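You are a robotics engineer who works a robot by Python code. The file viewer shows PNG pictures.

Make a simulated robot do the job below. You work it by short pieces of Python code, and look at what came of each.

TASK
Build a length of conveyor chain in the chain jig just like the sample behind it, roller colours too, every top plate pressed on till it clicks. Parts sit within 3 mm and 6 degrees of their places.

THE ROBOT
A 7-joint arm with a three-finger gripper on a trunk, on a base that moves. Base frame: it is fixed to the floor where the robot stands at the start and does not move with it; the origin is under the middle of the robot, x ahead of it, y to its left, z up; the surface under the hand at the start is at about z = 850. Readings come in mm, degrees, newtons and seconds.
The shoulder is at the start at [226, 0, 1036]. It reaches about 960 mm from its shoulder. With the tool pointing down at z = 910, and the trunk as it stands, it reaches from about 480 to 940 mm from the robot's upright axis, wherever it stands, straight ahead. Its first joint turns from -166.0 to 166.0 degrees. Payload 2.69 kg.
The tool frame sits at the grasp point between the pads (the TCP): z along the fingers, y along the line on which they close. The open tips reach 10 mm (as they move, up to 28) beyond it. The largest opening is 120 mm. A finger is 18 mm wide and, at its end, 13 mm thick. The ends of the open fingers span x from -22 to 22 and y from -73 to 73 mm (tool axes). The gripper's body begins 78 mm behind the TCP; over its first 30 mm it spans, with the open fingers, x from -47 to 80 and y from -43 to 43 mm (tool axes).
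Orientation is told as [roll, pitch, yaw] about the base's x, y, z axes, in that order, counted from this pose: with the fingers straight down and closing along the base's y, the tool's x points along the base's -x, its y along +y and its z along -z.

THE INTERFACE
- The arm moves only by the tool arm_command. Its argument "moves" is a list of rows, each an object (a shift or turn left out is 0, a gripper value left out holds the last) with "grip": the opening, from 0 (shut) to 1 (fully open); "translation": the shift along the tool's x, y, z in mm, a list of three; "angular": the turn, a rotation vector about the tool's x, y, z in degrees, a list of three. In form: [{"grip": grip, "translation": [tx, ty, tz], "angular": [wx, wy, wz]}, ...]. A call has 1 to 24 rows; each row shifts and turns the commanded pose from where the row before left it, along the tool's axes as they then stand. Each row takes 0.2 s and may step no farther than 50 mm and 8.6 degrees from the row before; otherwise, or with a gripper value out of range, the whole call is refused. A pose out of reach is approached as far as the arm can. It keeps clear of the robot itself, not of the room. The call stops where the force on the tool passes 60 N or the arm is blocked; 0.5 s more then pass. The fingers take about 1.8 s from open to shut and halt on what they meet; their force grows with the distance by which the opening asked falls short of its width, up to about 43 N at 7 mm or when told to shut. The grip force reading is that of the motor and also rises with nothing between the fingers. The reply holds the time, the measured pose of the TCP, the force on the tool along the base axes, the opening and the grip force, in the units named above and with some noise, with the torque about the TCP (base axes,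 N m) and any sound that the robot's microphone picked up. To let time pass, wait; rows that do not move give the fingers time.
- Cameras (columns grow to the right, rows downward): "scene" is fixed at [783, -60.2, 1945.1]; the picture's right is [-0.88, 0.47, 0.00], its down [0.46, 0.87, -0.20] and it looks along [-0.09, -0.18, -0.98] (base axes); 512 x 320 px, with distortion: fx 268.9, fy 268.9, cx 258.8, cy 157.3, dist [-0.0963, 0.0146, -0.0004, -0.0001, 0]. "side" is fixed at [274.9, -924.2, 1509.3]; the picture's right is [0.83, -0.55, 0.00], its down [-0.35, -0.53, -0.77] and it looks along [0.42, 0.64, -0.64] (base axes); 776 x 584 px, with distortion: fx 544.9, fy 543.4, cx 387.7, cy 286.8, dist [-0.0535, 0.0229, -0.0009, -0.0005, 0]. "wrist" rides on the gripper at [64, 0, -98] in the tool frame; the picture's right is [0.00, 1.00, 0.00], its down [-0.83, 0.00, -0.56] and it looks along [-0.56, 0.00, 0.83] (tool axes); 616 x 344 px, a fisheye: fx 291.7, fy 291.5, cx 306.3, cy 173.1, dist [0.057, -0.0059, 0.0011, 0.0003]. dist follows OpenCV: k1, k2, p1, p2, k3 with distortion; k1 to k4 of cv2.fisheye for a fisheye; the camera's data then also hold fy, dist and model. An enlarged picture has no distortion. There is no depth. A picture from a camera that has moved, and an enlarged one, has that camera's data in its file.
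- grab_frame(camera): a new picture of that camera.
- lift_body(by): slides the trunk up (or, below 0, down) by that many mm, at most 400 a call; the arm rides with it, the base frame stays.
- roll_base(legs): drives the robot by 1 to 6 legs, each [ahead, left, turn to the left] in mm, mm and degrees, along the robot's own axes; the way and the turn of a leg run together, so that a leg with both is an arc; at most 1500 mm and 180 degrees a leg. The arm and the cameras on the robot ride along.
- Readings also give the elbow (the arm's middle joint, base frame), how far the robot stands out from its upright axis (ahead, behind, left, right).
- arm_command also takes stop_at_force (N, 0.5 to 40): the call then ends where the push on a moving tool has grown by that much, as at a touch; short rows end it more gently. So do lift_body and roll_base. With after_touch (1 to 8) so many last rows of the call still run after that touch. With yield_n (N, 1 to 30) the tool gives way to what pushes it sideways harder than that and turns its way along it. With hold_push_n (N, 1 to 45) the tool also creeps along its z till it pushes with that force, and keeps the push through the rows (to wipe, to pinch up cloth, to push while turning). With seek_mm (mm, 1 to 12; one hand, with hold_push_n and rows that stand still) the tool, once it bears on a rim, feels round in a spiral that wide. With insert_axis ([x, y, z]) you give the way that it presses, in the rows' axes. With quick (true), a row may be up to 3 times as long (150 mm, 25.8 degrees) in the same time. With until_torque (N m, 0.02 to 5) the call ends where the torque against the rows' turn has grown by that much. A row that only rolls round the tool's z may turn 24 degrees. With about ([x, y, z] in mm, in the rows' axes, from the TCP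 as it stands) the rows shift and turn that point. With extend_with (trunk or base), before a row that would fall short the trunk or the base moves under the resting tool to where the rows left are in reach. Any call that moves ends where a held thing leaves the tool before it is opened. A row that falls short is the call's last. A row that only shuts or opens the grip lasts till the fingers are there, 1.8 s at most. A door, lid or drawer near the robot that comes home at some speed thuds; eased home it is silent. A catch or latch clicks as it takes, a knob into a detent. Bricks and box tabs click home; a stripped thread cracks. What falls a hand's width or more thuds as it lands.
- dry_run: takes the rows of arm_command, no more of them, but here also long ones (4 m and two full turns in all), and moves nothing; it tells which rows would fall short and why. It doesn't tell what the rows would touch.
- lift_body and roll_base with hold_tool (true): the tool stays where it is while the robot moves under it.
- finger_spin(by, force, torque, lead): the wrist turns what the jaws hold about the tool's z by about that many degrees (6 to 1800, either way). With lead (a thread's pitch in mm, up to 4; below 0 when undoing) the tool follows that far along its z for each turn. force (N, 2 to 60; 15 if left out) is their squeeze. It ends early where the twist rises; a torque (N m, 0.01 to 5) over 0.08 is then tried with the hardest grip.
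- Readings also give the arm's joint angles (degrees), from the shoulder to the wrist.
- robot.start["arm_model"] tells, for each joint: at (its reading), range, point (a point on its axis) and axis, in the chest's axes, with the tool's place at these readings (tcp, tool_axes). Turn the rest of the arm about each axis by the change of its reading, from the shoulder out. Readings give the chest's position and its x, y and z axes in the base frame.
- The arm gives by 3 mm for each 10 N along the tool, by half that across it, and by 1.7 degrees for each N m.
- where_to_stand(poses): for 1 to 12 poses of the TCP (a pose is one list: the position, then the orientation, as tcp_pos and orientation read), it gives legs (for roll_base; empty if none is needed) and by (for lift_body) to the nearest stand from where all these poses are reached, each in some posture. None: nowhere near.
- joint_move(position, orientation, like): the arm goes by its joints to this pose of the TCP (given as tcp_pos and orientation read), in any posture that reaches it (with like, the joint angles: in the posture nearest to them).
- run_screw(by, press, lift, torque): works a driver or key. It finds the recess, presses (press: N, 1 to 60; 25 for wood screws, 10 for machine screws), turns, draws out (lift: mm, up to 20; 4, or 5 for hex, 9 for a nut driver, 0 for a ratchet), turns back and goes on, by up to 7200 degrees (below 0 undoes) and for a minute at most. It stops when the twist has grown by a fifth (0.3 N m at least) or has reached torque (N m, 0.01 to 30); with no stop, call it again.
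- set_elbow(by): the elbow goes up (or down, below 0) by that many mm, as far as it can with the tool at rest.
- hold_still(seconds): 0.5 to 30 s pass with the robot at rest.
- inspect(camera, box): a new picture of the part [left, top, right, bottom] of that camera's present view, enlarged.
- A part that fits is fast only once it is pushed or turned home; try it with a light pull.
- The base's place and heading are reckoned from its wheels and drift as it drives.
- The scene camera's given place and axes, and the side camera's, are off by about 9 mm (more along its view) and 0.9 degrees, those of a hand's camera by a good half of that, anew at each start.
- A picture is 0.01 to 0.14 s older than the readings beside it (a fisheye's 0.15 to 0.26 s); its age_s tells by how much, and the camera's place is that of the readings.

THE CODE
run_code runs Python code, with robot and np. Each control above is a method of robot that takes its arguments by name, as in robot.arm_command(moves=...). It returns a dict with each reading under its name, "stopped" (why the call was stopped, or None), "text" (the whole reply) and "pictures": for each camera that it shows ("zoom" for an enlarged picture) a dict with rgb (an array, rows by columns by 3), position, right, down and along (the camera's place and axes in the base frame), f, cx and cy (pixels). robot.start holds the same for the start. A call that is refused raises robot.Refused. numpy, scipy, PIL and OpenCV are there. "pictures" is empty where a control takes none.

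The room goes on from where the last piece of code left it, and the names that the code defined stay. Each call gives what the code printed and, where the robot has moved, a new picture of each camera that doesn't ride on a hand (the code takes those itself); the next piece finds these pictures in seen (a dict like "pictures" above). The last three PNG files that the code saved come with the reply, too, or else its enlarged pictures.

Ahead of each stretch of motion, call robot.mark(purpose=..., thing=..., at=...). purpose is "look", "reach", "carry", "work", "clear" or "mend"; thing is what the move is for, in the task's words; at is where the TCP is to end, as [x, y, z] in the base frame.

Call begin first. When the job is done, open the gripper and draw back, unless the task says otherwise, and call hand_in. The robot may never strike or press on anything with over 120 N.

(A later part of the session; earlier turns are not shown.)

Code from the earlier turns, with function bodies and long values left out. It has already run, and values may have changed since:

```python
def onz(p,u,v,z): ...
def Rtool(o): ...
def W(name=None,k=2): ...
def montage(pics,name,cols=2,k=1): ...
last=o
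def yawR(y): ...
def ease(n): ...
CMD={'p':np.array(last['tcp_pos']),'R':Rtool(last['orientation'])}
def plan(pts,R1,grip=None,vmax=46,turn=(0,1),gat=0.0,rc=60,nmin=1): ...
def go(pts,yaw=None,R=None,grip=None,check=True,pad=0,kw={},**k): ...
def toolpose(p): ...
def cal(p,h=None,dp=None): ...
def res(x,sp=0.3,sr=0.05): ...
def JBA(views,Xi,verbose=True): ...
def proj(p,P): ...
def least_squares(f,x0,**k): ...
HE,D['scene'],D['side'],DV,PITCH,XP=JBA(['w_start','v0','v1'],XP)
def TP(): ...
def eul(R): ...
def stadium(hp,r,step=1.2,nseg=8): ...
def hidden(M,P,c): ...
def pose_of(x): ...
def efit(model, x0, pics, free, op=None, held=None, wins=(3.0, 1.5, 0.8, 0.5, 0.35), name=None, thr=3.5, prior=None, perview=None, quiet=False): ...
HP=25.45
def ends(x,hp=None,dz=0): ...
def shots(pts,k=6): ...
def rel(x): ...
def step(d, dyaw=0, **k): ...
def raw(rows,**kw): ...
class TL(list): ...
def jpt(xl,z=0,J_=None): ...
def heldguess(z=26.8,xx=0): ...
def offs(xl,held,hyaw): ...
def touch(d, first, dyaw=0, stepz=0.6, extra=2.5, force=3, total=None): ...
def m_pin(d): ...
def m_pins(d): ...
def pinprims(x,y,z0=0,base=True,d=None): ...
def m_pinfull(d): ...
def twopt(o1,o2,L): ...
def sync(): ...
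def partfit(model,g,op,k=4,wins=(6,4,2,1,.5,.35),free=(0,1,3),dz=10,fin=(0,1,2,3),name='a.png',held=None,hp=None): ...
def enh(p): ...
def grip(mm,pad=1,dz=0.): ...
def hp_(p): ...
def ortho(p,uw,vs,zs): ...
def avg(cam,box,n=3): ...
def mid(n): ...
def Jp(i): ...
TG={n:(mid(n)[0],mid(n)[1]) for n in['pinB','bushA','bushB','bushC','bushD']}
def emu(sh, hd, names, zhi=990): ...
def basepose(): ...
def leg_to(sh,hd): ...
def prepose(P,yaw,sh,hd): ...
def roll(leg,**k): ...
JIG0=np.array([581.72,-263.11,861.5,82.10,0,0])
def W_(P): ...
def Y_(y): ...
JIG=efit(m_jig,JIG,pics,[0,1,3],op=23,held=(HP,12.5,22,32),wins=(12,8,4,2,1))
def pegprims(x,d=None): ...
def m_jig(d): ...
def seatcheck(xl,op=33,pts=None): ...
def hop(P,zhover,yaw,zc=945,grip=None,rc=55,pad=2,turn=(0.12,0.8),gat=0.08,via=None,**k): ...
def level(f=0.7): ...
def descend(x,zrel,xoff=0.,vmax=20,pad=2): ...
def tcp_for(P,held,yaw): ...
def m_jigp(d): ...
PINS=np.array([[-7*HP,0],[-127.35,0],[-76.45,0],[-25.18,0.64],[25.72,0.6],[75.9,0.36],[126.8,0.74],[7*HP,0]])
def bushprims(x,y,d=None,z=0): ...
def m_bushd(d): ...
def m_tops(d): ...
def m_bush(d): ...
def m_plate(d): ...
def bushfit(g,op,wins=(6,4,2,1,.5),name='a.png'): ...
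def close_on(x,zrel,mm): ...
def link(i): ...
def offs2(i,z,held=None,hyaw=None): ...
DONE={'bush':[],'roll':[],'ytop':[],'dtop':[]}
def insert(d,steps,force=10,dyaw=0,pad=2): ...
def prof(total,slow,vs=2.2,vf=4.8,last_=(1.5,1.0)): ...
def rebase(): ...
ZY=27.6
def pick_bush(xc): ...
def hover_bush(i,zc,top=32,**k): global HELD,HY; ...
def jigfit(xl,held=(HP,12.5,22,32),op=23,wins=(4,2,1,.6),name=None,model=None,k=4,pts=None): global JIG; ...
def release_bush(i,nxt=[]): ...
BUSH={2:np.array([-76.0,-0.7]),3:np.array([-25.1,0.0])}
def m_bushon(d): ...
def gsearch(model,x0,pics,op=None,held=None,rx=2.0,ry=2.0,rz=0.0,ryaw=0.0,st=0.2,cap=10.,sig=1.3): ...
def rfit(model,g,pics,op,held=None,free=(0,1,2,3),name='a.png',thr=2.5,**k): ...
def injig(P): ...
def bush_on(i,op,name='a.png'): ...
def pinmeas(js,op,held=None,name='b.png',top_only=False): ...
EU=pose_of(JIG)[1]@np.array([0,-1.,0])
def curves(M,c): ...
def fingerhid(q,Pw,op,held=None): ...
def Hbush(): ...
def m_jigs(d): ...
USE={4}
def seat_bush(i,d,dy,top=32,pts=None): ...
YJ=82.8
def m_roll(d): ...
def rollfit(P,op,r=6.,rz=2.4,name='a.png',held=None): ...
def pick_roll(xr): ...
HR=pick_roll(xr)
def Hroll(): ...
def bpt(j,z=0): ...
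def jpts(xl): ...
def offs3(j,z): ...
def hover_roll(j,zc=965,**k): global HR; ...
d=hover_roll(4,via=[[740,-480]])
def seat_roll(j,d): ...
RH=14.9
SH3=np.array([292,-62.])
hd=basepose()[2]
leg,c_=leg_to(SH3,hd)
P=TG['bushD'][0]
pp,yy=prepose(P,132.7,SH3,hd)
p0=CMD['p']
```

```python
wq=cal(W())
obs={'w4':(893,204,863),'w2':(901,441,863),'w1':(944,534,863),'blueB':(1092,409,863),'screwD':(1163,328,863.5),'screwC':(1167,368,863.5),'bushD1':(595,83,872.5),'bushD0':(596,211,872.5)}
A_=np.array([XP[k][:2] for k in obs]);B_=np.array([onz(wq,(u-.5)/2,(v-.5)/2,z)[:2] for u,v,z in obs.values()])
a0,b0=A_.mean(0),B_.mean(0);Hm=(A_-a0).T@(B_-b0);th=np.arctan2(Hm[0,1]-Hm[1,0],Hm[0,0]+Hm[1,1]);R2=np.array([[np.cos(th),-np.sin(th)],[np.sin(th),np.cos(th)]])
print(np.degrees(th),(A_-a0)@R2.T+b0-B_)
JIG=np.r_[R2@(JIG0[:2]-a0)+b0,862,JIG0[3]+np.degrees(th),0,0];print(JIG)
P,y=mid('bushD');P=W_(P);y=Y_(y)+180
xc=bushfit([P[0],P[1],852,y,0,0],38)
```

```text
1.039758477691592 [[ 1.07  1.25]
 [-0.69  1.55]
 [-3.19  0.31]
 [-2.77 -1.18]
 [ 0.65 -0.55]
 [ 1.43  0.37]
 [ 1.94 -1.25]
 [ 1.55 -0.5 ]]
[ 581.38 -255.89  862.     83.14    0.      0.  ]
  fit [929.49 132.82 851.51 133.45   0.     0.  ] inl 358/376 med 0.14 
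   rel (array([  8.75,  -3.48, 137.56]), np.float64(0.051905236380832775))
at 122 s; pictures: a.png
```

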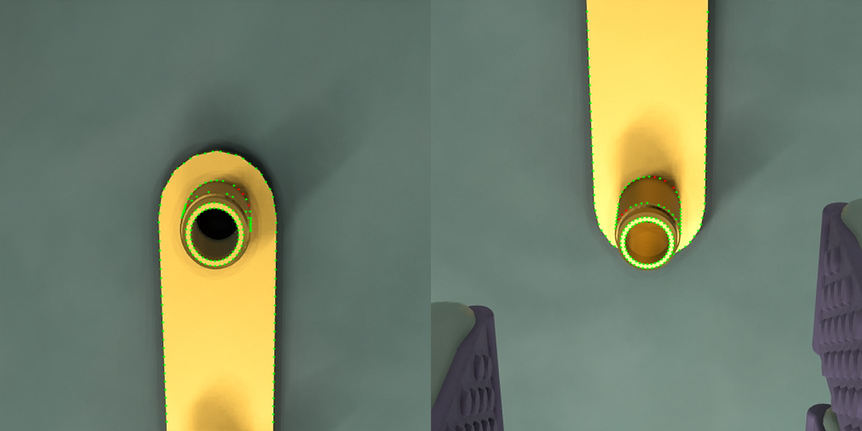

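```python
def pick_bush(xc,high=-0.3,vmax=20):
    descend(xc,ZY+high,xoff=-1,vmax=vmax)
    xc=bushfit(xc,38,wins=(4,2,1,.5),name=None)
    xx,zz_=close_on(xc,ZY,19)
    xh=bushfit(heldguess(z=zz_,xx=xx),23,wins=(1.5,1,.6),name='b.png')
    assert 21.5<last['opening']<24 and rel(xh)[0][2]<29.3
    return rel(xh)
HELD,HY=pick_bush(xc,high=1.2,vmax=32)
P,y=link(0);T=tcp_for(P,HELD+[0,0,4],y-HY)
robot.mark(purpose='carry',thing='fourth bush plate',at=[float(v) for v in T])
hop(T,T[2]+40,y-HY,zc=968,pad=3)
L0p=[jpt(-6*HP-50),jpt(-6*HP+50),jpt(-6*HP+130)]
jigfit(-6*HP,held=Hbush(),pts=L0p,wins=(8,5,3,2,1,.6))
xh=bushfit(heldguess(z=HELD[2],xx=HELD[0]),23,wins=(1,.6),name=None);HELD,HY=rel(xh)
pinmeas([2],23,held=Hbush(),top_only=True,name='c.png');d,dy=offs2(0,32)
```

```text
t 124.3 tcp [928.5, 132.7, 878.6] ori [-0.1, -0.3, 132.9] F [0.1, -0.1, 0.0] T [0.01, 0.0, 0.02] open 37.9 gf 0.1 stop None
    mean force: [-0.04, 0.21, 0.0] | joint angles: [-22.7, 101.4, 98.0, 53.2, 76.4, 90.7, 37.2] | joints allow a turn about the tool's z of: [130.0, -210.0]
    rows 8 meas-cmd [-0.17 -0.22 -1.7 ] cam in tool [ 64.13  -0.7  -99.54]
  fit [929.59 129.81 852.41 133.33   0.     0.  ] inl 333/344 med 0.18 
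   rel (array([ 2.76,  1.33, 27.67]), np.float64(0.07140931205054812))
t 125.4 tcp [929.8, 133.0, 880.7] ori [0.0, -0.2, 132.9] F [0.5, 0.7, 0.4] T [-0.04, 0.0, 0.0] open 23.1 gf 21.2 stop None
    mean force: [0.04, -0.23, 0.06] | joint angles: [-22.8, 101.4, 97.9, 53.6, 76.3, 90.7, 37.0] | joints allow a turn about the tool's z of: [130.0, -210.0]
  fit [930.48 129.75 851.85 133.06   0.     0.  ] inl 281/296 med 0.14 
   rel (array([ 2.36, -0.19, 27.64]), np.float64(-0.1710167030489913))
t 129.9 tcp [563.2, -405.4, 934.5] ori [0.1, -0.2, 83.3] F [0.6, 0.0, -1.1] T [0.01, 0.04, 0.03] open 23.1 gf 21.3 stop None
    mean force: [0.21, -0.26, -0.44] | joint angles: [13.5, 108.4, 82.3, 110.6, 69.9, 90.7, -8.8] | joints allow a turn about the tool's z of: [180.0, -170.0]
    rows 22 meas-cmd [-0.02 -0.21  0.86] cam in tool [ 63.67   0.   -98.52]
  fit [ 578.18 -256.5   861.99   82.91   -0.     -0.01] inl 234/232 med 0.14 
  fit [ 562.56 -408.    908.59   83.33    0.      0.  ] inl 171/296 med 0.70 
   rel (array([ 3.27, -0.1 , 26.52]), np.float64(-0.3447970797936222))
Traceback (most recent call last):
  File "code78", line 15, in <module>
    xh=bushfit(heldguess(z=HELD[2],xx=HELD[0]),23,wins=(1,.6),name=None);HELD,HY=rel(xh)
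  File "code55", line 11, in bushfit
    print('   rel',rel(x));assert efit.q>0.75;return x
                                  ^^^^^^^^^^^
AssertionError
at 130 s; pictures: scene, side, b.png, a.png
```

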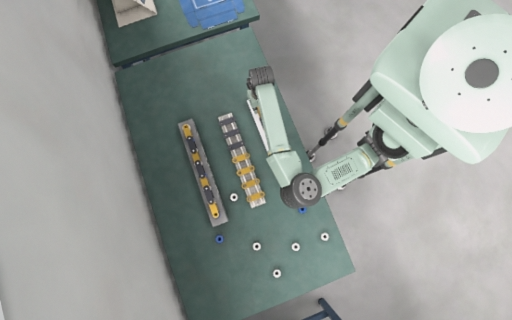

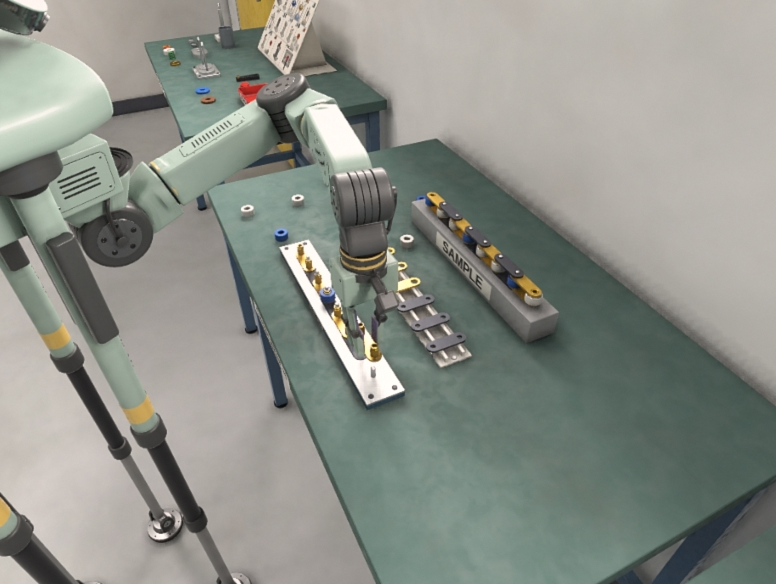

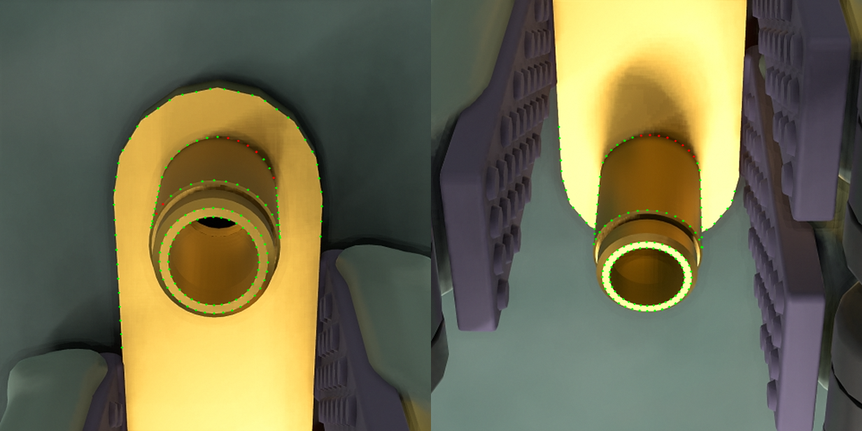

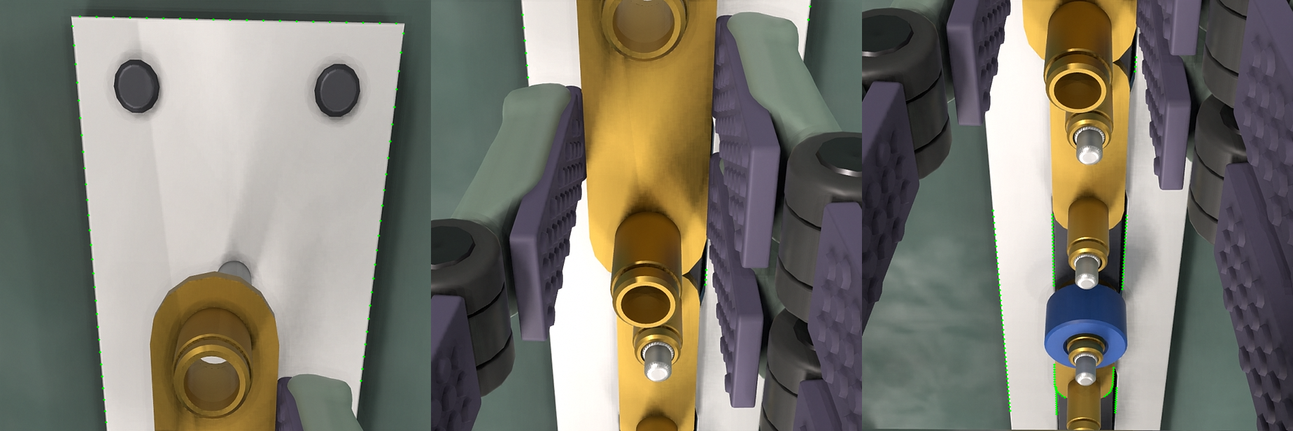

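```python
g=heldguess(z=HELD[2],xx=HELD[0]);g[3]+=HY
xh=rfit(m_bush,g,shots(ends(g,dz=8)),23,rx=1,ry=.6,rz=.8,st=0.1,name='b.png');print(rel(xh))
pinmeas([2],23,held=Hbush(),top_only=True,name='c.png');d,dy=offs2(0,32)
```

```text
fit [ 562.76 -407.13  907.51   83.47    0.      0.  ] inl 279/295 med 0.24 
(array([ 2.4 , -0.21, 27.6 ]), np.float64(-0.2035748173967704))
  fit [ 569.4  -331.87  861.98   82.91    0.      0.  ] inl 32/36 med 0.34 
   pin 2 [-75.87  -0.59] was [-76.45   0.  ]
   target - held (jig axes) [-1.43  3.26 -9.51] dyaw -0.59
at 130 s; pictures: b.png, c.png
```

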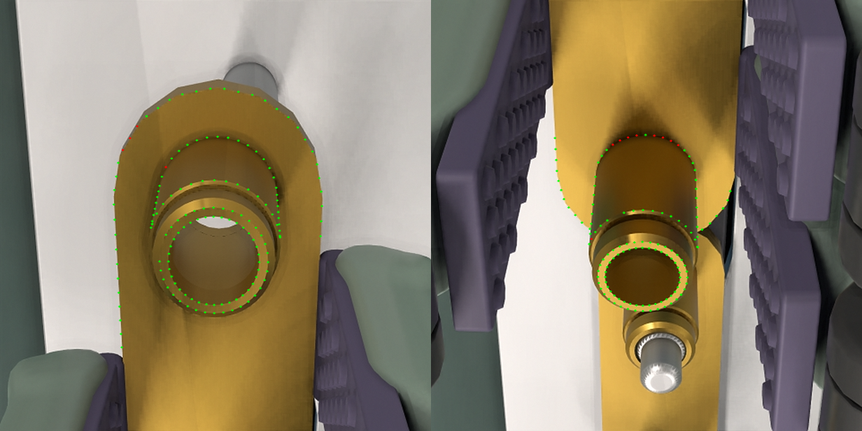

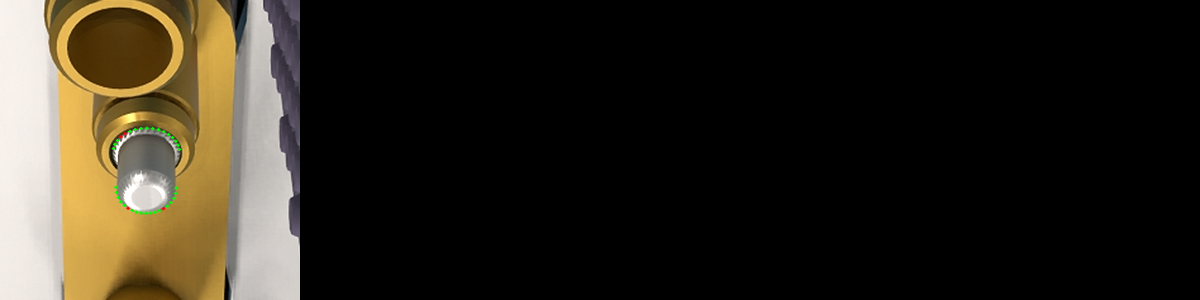

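```python
PINS[1]=[-126.9,0.0];d,dy=offs2(0,32)
seat_bush(0,d,dy,pts=L0p)
bush_on(2,36,name='a.png');USE.add(2)
```

```text
target - held (jig axes) [-1.21  3.26 -9.51] dyaw -0.59
t 131.0 tcp [560.8, -406.7, 924.9] ori [0.2, -0.2, 82.8] F [-0.1, 0.3, -0.2] T [0.02, 0.03, 0.01] open 23.1 gf 20.9 stop None
    mean force: [0.18, -0.03, -0.75] | joint angles: [13.6, 107.8, 83.0, 111.3, 70.7, 90.0, -9.0] | joints allow a turn about the tool's z of: [180.0, -170.0]
    rows 5 meas-cmd [ 0.29 -0.88 -0.44] cam in tool [ 63.53   0.14 -99.62]
  fit [ 578.15 -257.02  862.09   82.88    0.      0.01] inl 174/190 med 0.16 
   target - held (jig axes) [-0.1   1.01 -0.77] dyaw -0.09
t 134.0 tcp [561.4, -406.4, 893.9] ori [0.2, -0.3, 82.8] F [-2.2, 2.0, -0.4] T [0.03, 0.05, -0.08] open 23.1 gf 20.2 stop None
    mean force: [-1.53, 1.84, 0.22] | joint angles: [14.0, 105.8, 86.4, 112.7, 73.8, 87.4, -9.6] | joints allow a turn about the tool's z of: [180.0, -170.0]
  fit [ 579.77 -248.52  862.36   82.92    0.      0.01] inl 167/193 med 0.21 
   target - held (jig axes) [10.99  0.43 -0.53] dyaw 0.08
t 135.2 tcp [561.3, -407.5, 894.8] ori [0.2, -0.3, 82.8] F [-0.5, -0.1, -0.7] T [0.01, -0.03, 0.0] open 35.5 gf 0.1 stop None
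    mean force: [-0.42, 0.79, 0.08] | joint angles: [14.0, 105.8, 86.4, 112.6, 73.8, 87.5, -9.5] | joints allow a turn about the tool's z of: [180.0, -170.0]
  fit [ 579.   -248.44  862.18   82.98    0.01   -0.01] inl 224/243 med 0.20 
  fit [ 560.69 -402.29  866.29   82.48    0.      0.  ] inl 110/255 med 0.45 
   bushes in jig axes [array([-180.39,   -0.41,    4.14]), array([-129.49,   -0.85,    4.13])]
  fit [ 572.94 -301.11  866.75   82.93    0.      0.  ] inl 206/402 med 0.42 
   bushes in jig axes [array([-78.47,  -0.4 ,   4.59]), array([-27.57,  -0.44,   4.58])]
at 135 s; pictures: scene, side, c.png, b.png, a.png
```

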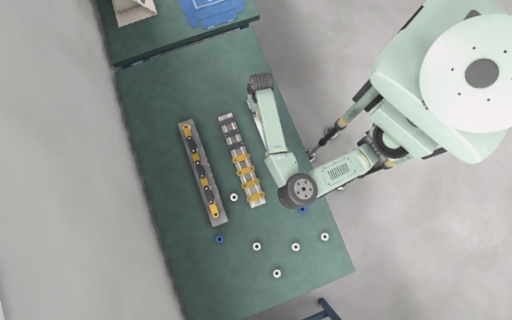

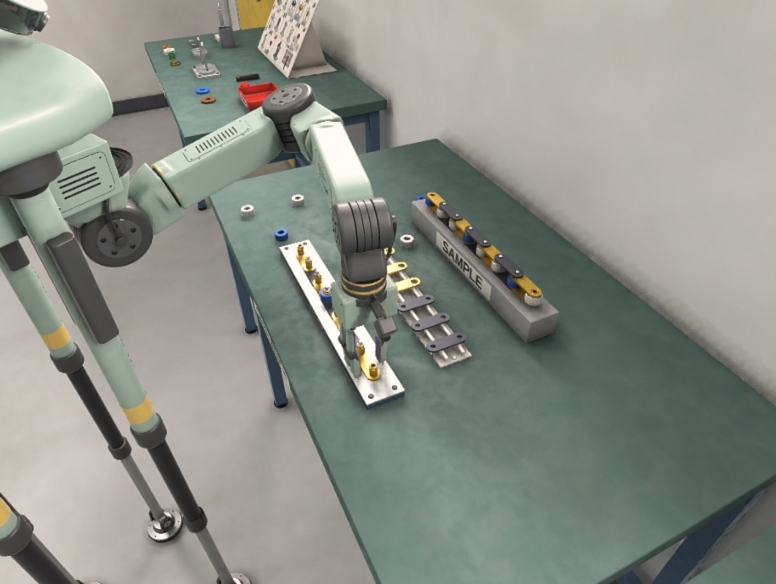

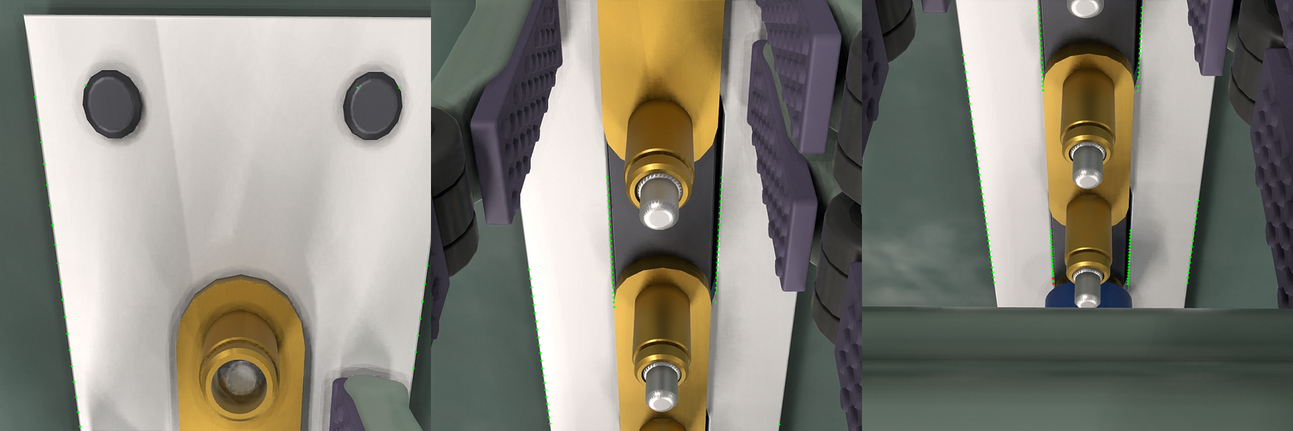

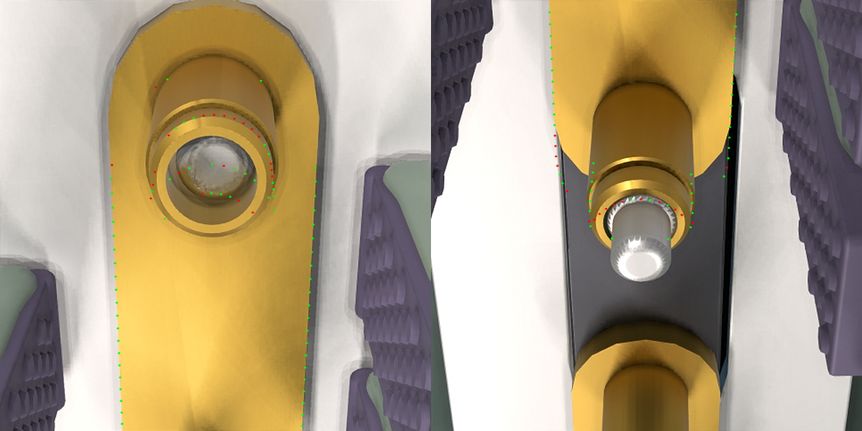

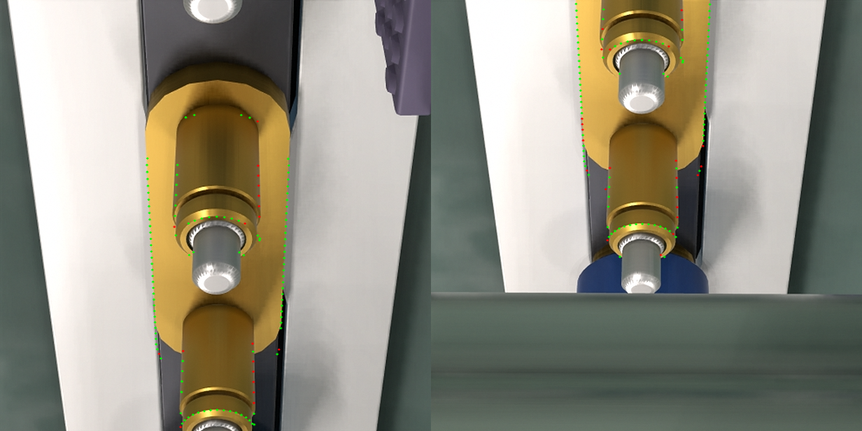

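```python
JIG=np.array([578.2,-257.0,862.1,82.9,0,0]);USE.discard(0);USE.discard(2)
pics=shots(L0p,k=4)
g=gsearch(m_jigs,JIG,pics,36,rx=4,ry=2,rz=1.2,st=0.25);JIG=efit(m_jigs,g,pics,[0,1,2,3],op=36,wins=(.6,.5))
def m_scr(d): return [('circ',-d[0],s_*d[1],d[2],d[3],'all') for s_ in(-1,1)]
xs=efit(m_scr,list(JIG)+[214.5,20.2,4.5,0.8],pics[:1],[6,7,8],op=36,wins=(1.5,1,.6,.4),thr=8,name='c.png');SCR=xs[6:]
_mj=m_jig
def m_jig(d): return _mj(d)+[('circ',a_*SCR[0],s_*SCR[1],SCR[2],SCR[3],'all') for s_ in(-1,1) for a_ in(-1,1)]
def jigfit(xl,held=None,op=23,wins=(4,),name=None,model=None,k=4,pts=None):
    global JIG
    pics=shots(pts or jpts(xl),k=k);o_=TL();model=model or m_jigs;r=wins[0]
    g=np.array(JIG);g[4:6]=0
    g=gsearch(model,g,pics,op,held,rx=r+1,ry=r+1,rz=2,st=0.34,sig=2)
    xj=efit(model,g,pics,[0,1,2,3],op=op,held=held,wins=(1,.7),quiet=True,prior={0:(g[0],1),1:(g[1],1)})
    xj=efit(model,xj,pics,[0,1,2,3,4,5],op=op,held=held,name=o_,wins=(.6,.5),prior={4:(0,0.03),5:(0,0.03),0:(g[0],1),1:(g[1],1)})
    montage(o_,name or 'a.png',cols=3,k=0.7)
    assert efit.q>0.75 and np.linalg.norm(xj[:2]-JIG[:2])<r+2
    JIG=xj;return xj
jigfit(-6*HP,op=36,pts=L0p,wins=(2,),name='c.png')
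bush_on(0,36,name='b.png');bush_on(2,36,name='a.png')
```

```text
fit [ 577.95 -256.95  862.18   82.98    0.      0.  ] inl 245/246 med 0.21 
  fit [ 577.95 -256.95  862.18   82.98    0.      0.    214.36   20.05    4.49    0.8 ] inl 71/72 med 0.30 
  fit [ 577.95 -256.95  862.21   82.98    0.01   -0.01] inl 320/318 med 0.23 
  fit [ 559.85 -408.66  866.4    82.56    0.      0.  ] inl 239/251 med 0.15 
   bushes in jig axes [array([-178.23,   -0.39,    4.22]), array([-127.33,   -0.76,    4.21])]
  fit [ 572.12 -307.9   866.7    82.98    0.      0.  ] inl 376/406 med 0.18 
   bushes in jig axes [array([-76.74,  -0.44,   4.51]), array([-25.84,  -0.43,   4.5 ])]
at 135 s; pictures: c.png, b.png, a.png
```

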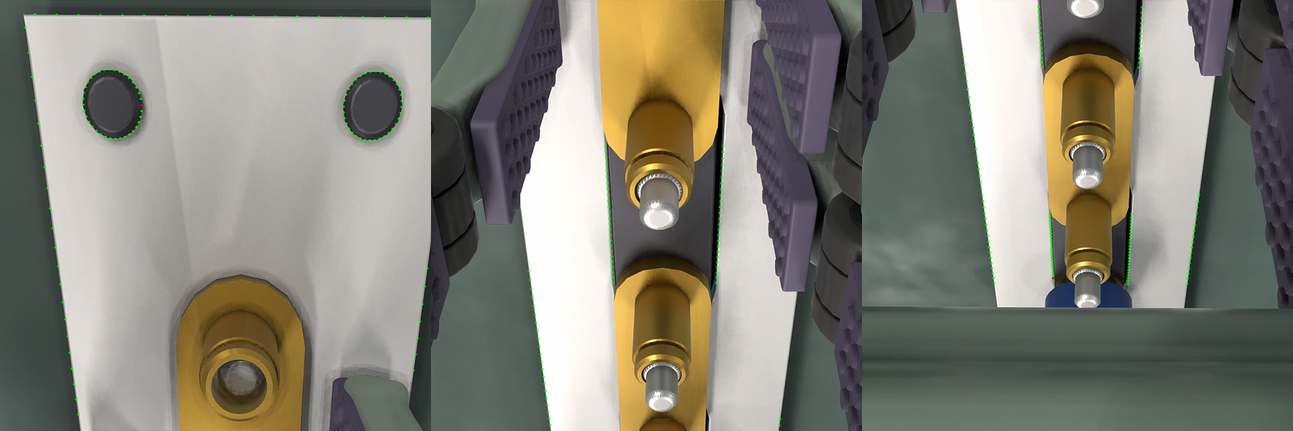

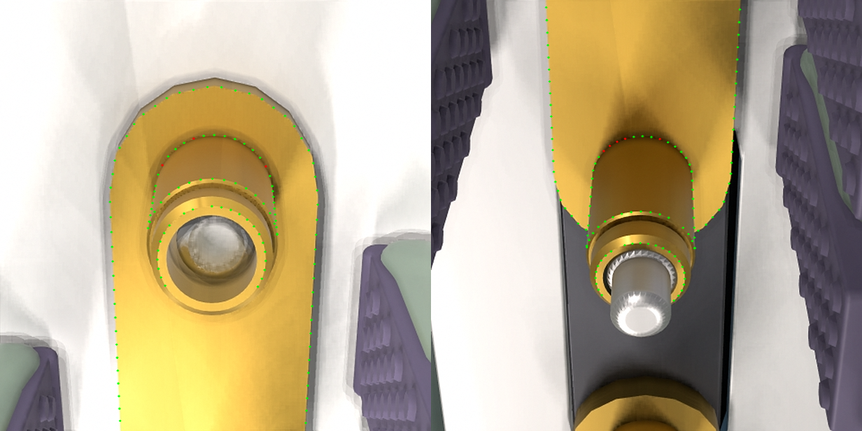

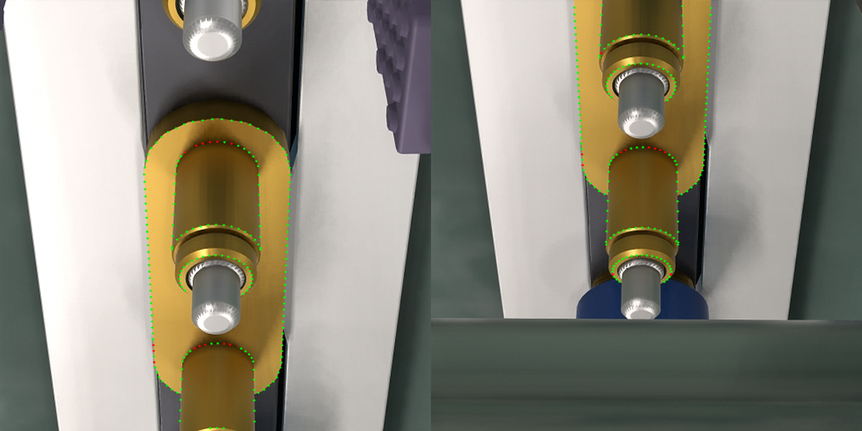

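```python
USE|={0,2};PINS[1]=[-127.2,-0.5];PINS[3]=[-25.2,-0.5];PINS[2]=[-76.3,-0.5]
def reach_roll(n,yaw,zc=965,via=None,label='white roller'):
    P=W_(XP[n]);robot.mark(purpose='reach',thing=label,at=[float(P[0]),float(P[1]),881.])
    hop(P,906,yaw,zc=zc,grip=45,pad=3,via=via)
    return rollfit([P[0],P[1],862.6],45,r=7,name='c.png')
def pick_roll(xr):
    descend(xr,18.3,xoff=-0.5,pad=0,vmax=14)
    raw([{'grip':24.5/120},{'grip':24.5/120},{'translation':[0,0,0]},{'translation':[0,0,0]}])
    t,R=TP();x=rollfit(t+R@[-.5,0,18.3],28,r=4,name='c.png');assert 27<last['opening']<30
    return rel(x)[0]
def hover_roll(j,zc=965,**k):
    global HR
    T=tcp_for(bpt(j,36.5 if 0<j<7 else 30),HR+[0,0,RH],YJ)
    hop(T,T[2],YJ,zc=zc,pad=3,**k)
    jigfit(BUSH[j][0],held=Hroll(),op=28,wins=(4,))
    t,R=TP()
    try:
        x=rollfit(t+R@HR,28,r=2,rz=0.8,name=None);assert np.linalg.norm(rel(x)[0]-HR)<1.0,'moved in hand'
    except AssertionError as e: print('   in-hand check unsure',e)
    return offs3(j,4.3)
xr=reach_roll('w5',-7.1,zc=962)
```

```text
t 139.5 tcp [815.4, -148.7, 906.7] ori [0.1, 0.3, -6.9] F [-0.1, -0.4, 0.3] T [0.02, -0.01, 0.01] open 44.9 gf 0.0 stop None
    mean force: [-0.41, 0.17, -0.41] | joint angles: [-17.0, 99.2, 83.4, 92.5, 80.3, 96.4, 130.4] | joints allow a turn about the tool's z of: [40.0, -310.0]
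    rows 21 meas-cmd [ 2.   -0.93  0.7 ] cam in tool [ 65.48   0.97 -98.66]
  fit [ 813.53 -149.92  863.12   -6.71    0.      0.  ] inl 145/160 med 0.15 
   rel [-0.16 -2.6  44.17]
at 140 s; pictures: scene, side, c.png
```

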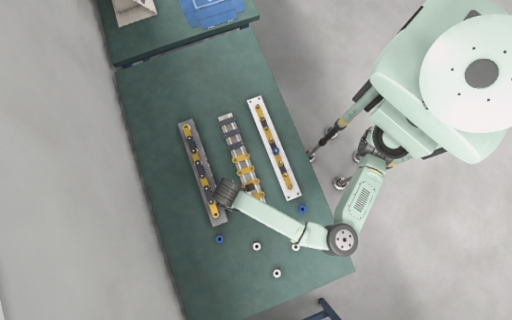

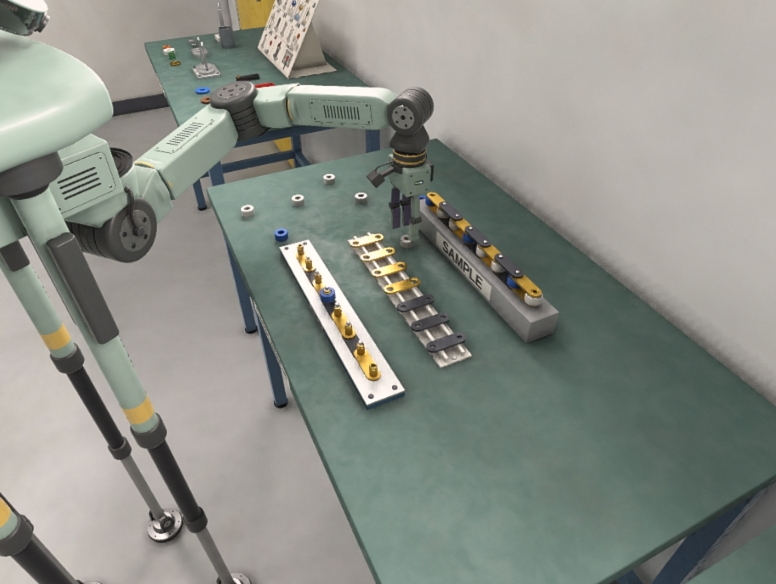

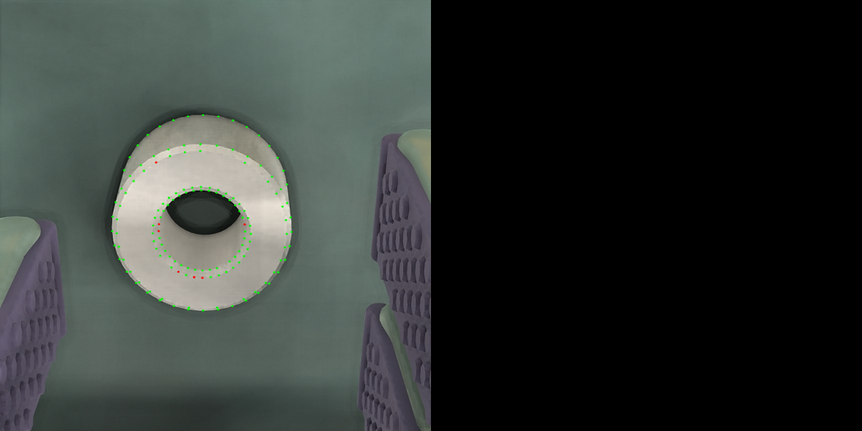

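```python
def seat_roll(j,d):
    tot=-d[2]-1.0;a_=max(tot-21.0,2.)
    assert np.hypot(*d[:2])<6
    n=int(np.ceil(a_/4.8));steps=[a_/n]*n+[2.6,2.6]+[(tot-a_-5.2-2)/3]*3+[2.0]
    if np.hypot(*d[:2])>2.5 and n>1: steps=[1.5,a_/n-1.5]+steps[1:]
    insert(d*0.8,steps,force=10,pad=2)
    xl=BUSH[j][0];jigfit(xl,held=Hroll(),op=28,wins=(2,));d=offs3(j,4.3)
    assert d[2]>-3.5
    robot.mark(purpose='clear',thing='roller',at=[float(v) for v in CMD['p']])
    grip(44,pad=1);DONE['roll'].append(j)
    jigfit(xl,held=None,op=44,wins=(2,))
    try: x=rollfit(bpt(j,4.3+RH),44,r=2,rz=1.6,name='b.png');print('   roller top in jig axes',injig(x),'bush',BUSH[j])
    except AssertionError: print('   seat check unsure')
def do_roll(xr,j,label,**k):
    global HR
    HR=pick_roll(xr)
    robot.mark(purpose='carry',thing=label,at=[float(v) for v in bpt(j,38.)])
    d=hover_roll(j,**k);seat_roll(j,d)
do_roll(xr,0,'white roller',zc=962)
```

```text
t 140.5 tcp [813.9, -150.1, 880.9] ori [0.1, 0.3, -6.9] F [0.4, 0.1, -1.5] T [0.01, 0.0, 0.01] open 44.9 gf 0.0 stop None
    joint angles: [-16.8, 97.4, 85.4, 93.5, 82.1, 94.5, 129.7] | joints allow a turn about the tool's z of: [40.0, -310.0]
    rows 3 meas-cmd [1.42 0.13 0.77] cam in tool [ 63.41  -2.   -98.77]
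t 142.1 tcp [813.5, -150.0, 881.0] ori [0.1, 0.3, -6.9] F [0.4, -0.2, -0.2] T [-0.01, 0.02, 0.02] open 27.8 gf 15.8 stop None
    mean force: [0.03, 0.11, -0.13] | joint angles: [-16.9, 97.4, 85.4, 93.6, 82.1, 94.5, 129.6] | joints allow a turn about the tool's z of: [40.0, -310.0]
  fit [ 814.25 -151.69  863.7    -6.75    0.      0.  ] inl 130/142 med 0.20 
   rel [-0.7   0.14 17.92]
t 146.4 tcp [556.7, -436.5, 925.8] ori [0.3, 0.2, 82.6] F [-0.3, 0.1, -1.9] T [0.03, 0.04, -0.03] open 27.8 gf 16.4 stop None
    mean force: [0.22, 0.11, -0.48] | joint angles: [18.7, 107.6, 84.5, 106.9, 71.2, 89.8, -9.1] | joints allow a turn about the tool's z of: [180.0, -170.0]
    rows 21 meas-cmd [ 0.09 -1.89  0.8 ] cam in tool [ 64.78  -0.29 -98.58]
  fit [ 578.65 -257.03  863.06   82.89    0.01   -0.03] inl 567/564 med 0.22 
  fit [ 556.48 -436.34  908.69   82.88    0.      0.  ] inl 136/142 med 0.20 
   rel [-0.67  0.16 17.85]
   target - held (jig axes) [  2.42  -0.27 -26.45]
t 148.4 tcp [557.4, -434.4, 899.6] ori [0.2, -0.4, 82.7] F [-0.5, -0.2, 0.0] T [-0.03, 0.01, -0.01] open 27.8 gf 15.9 stop None
    mean force: [0.03, -0.43, 0.3] | joint angles: [18.7, 106.1, 87.0, 108.3, 73.5, 88.0, -9.7] | joints allow a turn about the tool's z of: [180.0, -170.0]
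  fit [ 578.68 -257.86  860.86   82.95    0.     -0.04] inl 504/502 med 0.16 
   target - held (jig axes) [-0.63  0.32 -0.5 ]
t 149.4 tcp [557.4, -434.4, 899.7] ori [0.2, -0.4, 82.7] F [0.1, -0.1, -0.2] T [0.0, 0.0, -0.02] open 44.0 gf 0.1 stop None
    mean force: [0.18, 0.08, 0.05] | joint angles: [18.7, 106.1, 87.0, 108.3, 73.5, 88.0, -9.7] | joints allow a turn about the tool's z of: [180.0, -170.0]
  fit [ 578.71 -257.85  860.75   82.94    0.02   -0.02] inl 584/582 med 0.19 
  fit [ 557.59 -434.05  879.95   82.91    0.      0.  ] inl 137/160 med 0.21 
   rel [-0.97  0.22 18.42]
   roller top in jig axes [-177.45   -0.68   19.26] bush [-178.23   -0.39]
at 149 s; pictures: scene, side, c.png, a.png, b.png
```

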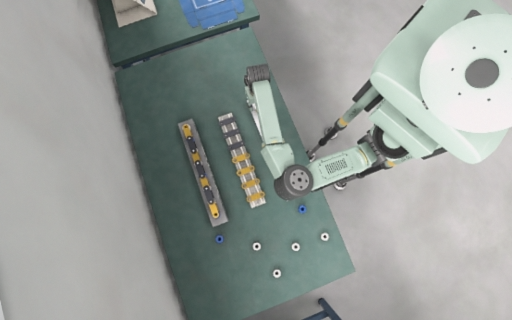

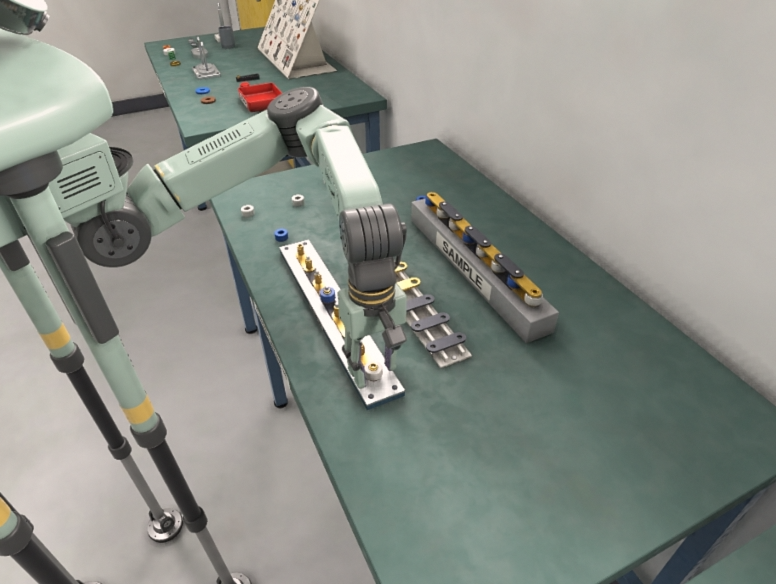

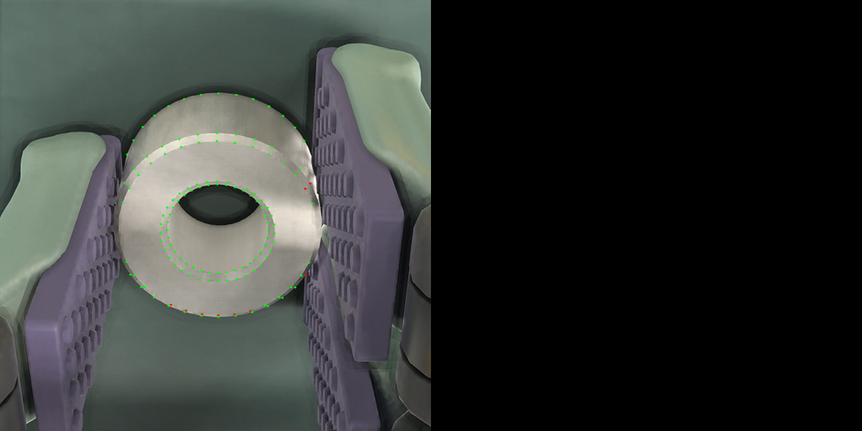

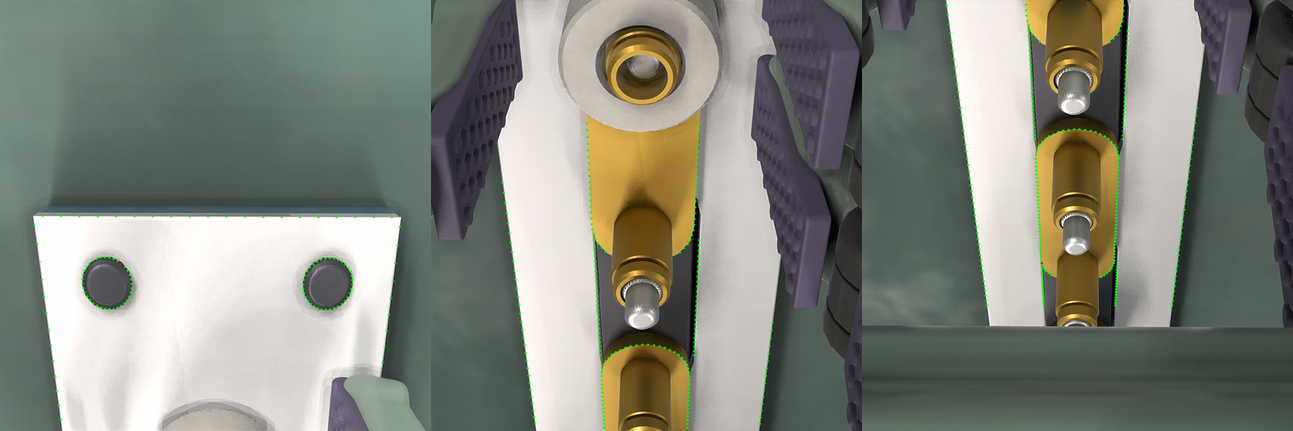

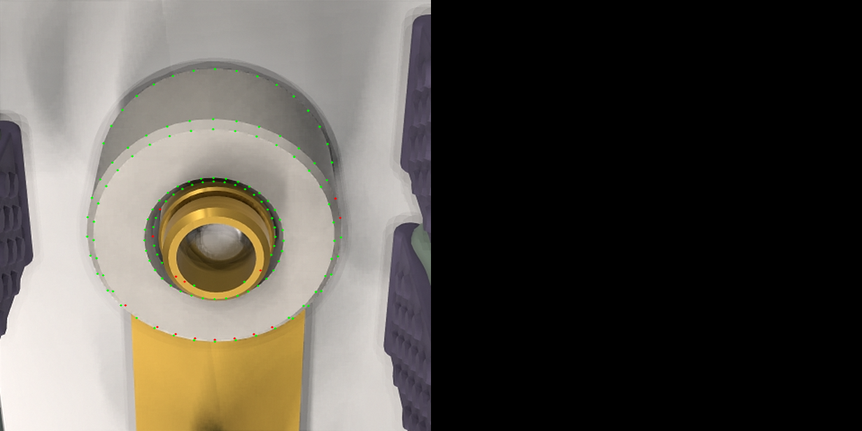

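```python
xr=reach_roll('blueC',YJ,zc=988,label='blue roller');W('b.png')
```

```text
t 153.5 tcp [937.2, -34.2, 908.1] ori [0.1, -0.4, 82.6] F [0.1, -0.2, -0.1] T [0.03, 0.0, 0.04] open 44.6 gf 0.1 stop None
    mean force: [-0.25, -0.41, -0.4] | joint angles: [-11.8, 99.4, 87.9, 59.3, 83.2, 96.7, 69.3] | joints allow a turn about the tool's z of: [100.0, -240.0]
    rows 20 meas-cmd [ 1.82 -0.9   2.1 ] cam in tool [ 63.52   0.71 -97.84]
  fit [934.14 -32.73 862.92  82.93   0.     0.  ] inl 161/161 med 0.10 
   rel [-0.36  2.21 45.  ]
at 154 s; pictures: scene, side, c.png, b.png
```

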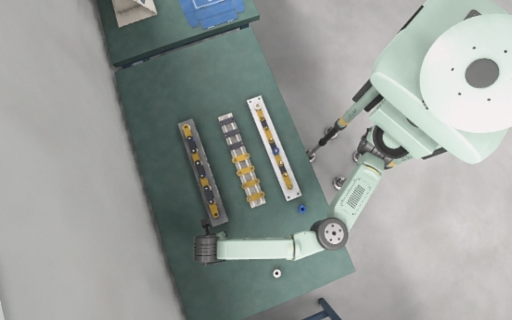

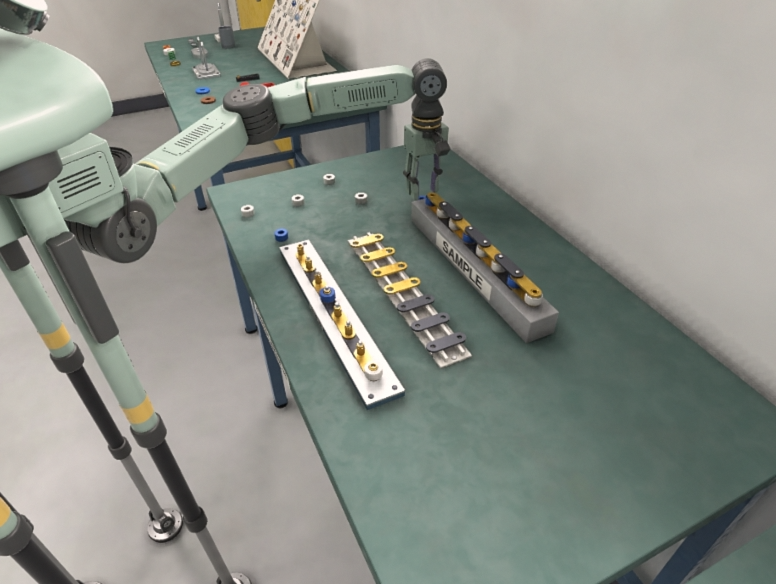

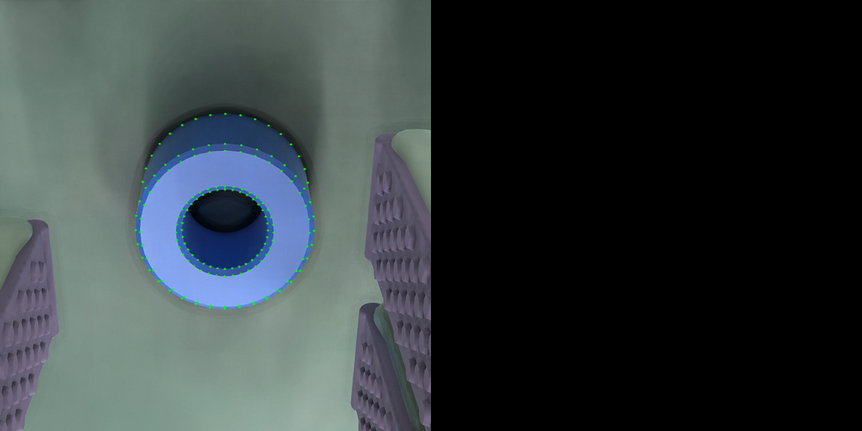

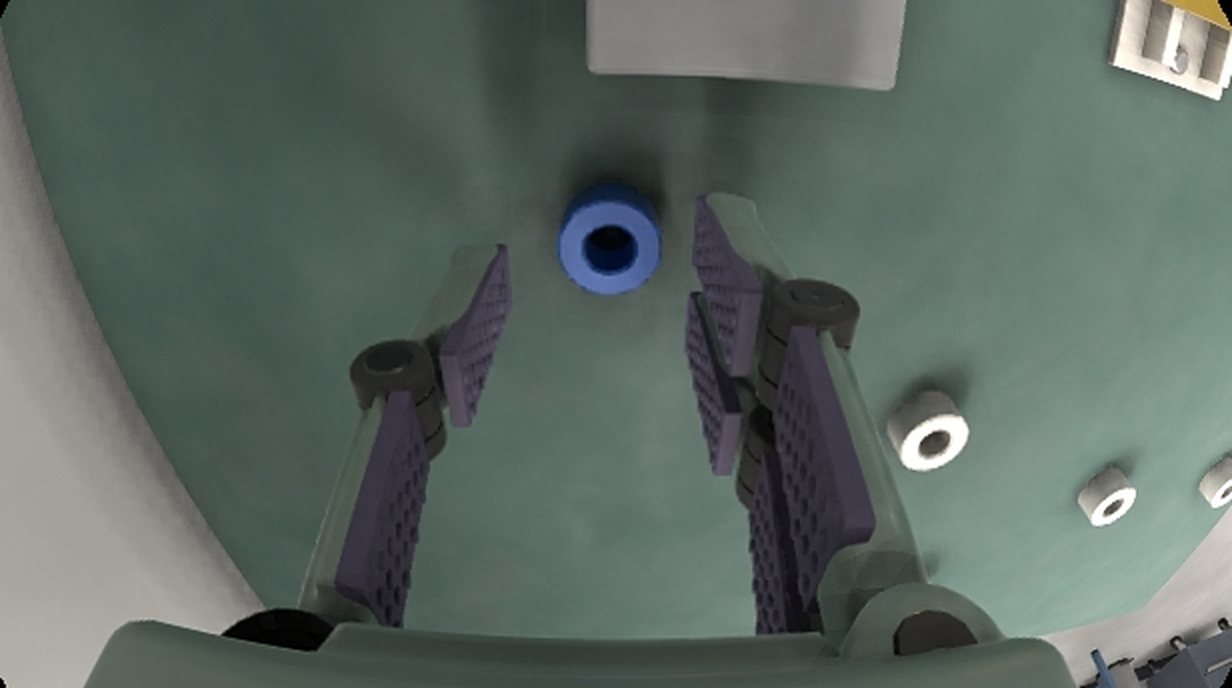

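```python
CMD['R']=Rtool([0.1,-0.2,eul(CMD['R'])[2]])
do_roll(xr,1,'blue roller',zc=990)
```

```text
t 154.5 tcp [934.4, -33.2, 880.5] ori [0.0, -0.3, 82.7] F [0.6, -0.6, -0.9] T [-0.02, -0.01, -0.01] open 44.6 gf 0.1 stop None
    joint angles: [-13.1, 97.4, 89.0, 62.1, 84.2, 94.5, 68.0] | joints allow a turn about the tool's z of: [100.0, -240.0]
    rows 3 meas-cmd [ 1.22 -0.32  1.19] cam in tool [ 63.46   1.18 -97.23]
t 155.8 tcp [934.7, -34.5, 880.6] ori [0.0, -0.3, 82.7] F [0.0, 0.0, -0.3] T [0.02, 0.0, 0.0] open 28.1 gf 16.4 stop None
    mean force: [-0.03, 0.02, -0.02] | joint angles: [-12.9, 97.3, 89.0, 61.8, 84.2, 94.5, 68.1] | joints allow a turn about the tool's z of: [100.0, -240.0]
  fit [935.36 -32.94 863.92  82.89   0.     0.  ] inl 138/142 med 0.15 
   rel [-0.77  0.   16.96]
t 159.7 tcp [561.8, -386.7, 928.7] ori [0.1, -0.2, 82.7] F [-0.2, 0.7, -0.8] T [-0.01, -0.01, 0.01] open 28.1 gf 16.7 stop None
    mean force: [-0.02, -0.2, -0.55] | joint angles: [10.1, 109.0, 82.1, 114.0, 69.4, 89.3, -8.0] | joints allow a turn about the tool's z of: [180.0, -170.0]
    rows 19 meas-cmd [-1.94 -1.61 -0.36] cam in tool [ 64.39   0.25 -99.63]
  fit [ 577.78 -257.2   862.67   83.04    0.01   -0.04] inl 494/495 med 0.18 
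  fit [ 561.26 -386.3   913.28   83.06    0.      0.  ] inl 136/142 med 0.19 
   rel [-0.76  0.01 16.99]
   target - held (jig axes) [  2.74  -1.52 -31.53]
t 162.1 tcp [565.8, -384.4, 899.2] ori [0.2, -0.3, 82.7] F [-2.8, 2.3, 0.1] T [0.04, 0.08, 0.01] open 28.1 gf 16.4 stop None
    mean force: [-2.43, 1.21, 0.59] | joint angles: [10.0, 107.0, 85.3, 115.3, 72.4, 87.0, -8.2] | joints allow a turn about the tool's z of: [180.0, -170.0]
  fit [ 578.83 -256.72  860.95   82.93    0.03    0.01] inl 376/392 med 0.22 
   target - held (jig axes) [-0.04  0.82 -1.93]
t 163.1 tcp [565.2, -385.2, 899.6] ori [0.2, -0.3, 82.7] F [-0.2, 0.8, 0.8] T [0.02, 0.01, 0.05] open 44.2 gf 0.1 stop None
    mean force: [-0.68, 0.55, -0.07] | joint angles: [10.0, 107.0, 85.3, 115.2, 72.4, 87.0, -8.1] | joints allow a turn about the tool's z of: [180.0, -170.0]
  fit [ 578.83 -257.89  861.92   82.97    0.04    0.01] inl 463/472 med 0.23 
  fit [ 564.14 -384.36  881.31   82.94    0.      0.  ] inl 139/161 med 0.19 
   rel [-1.14  1.86 18.32]
   roller top in jig axes [-127.32   -0.87   19.37] bush [-127.33   -0.76]
at 163 s; pictures: scene, side, c.png, a.png, b.png
```

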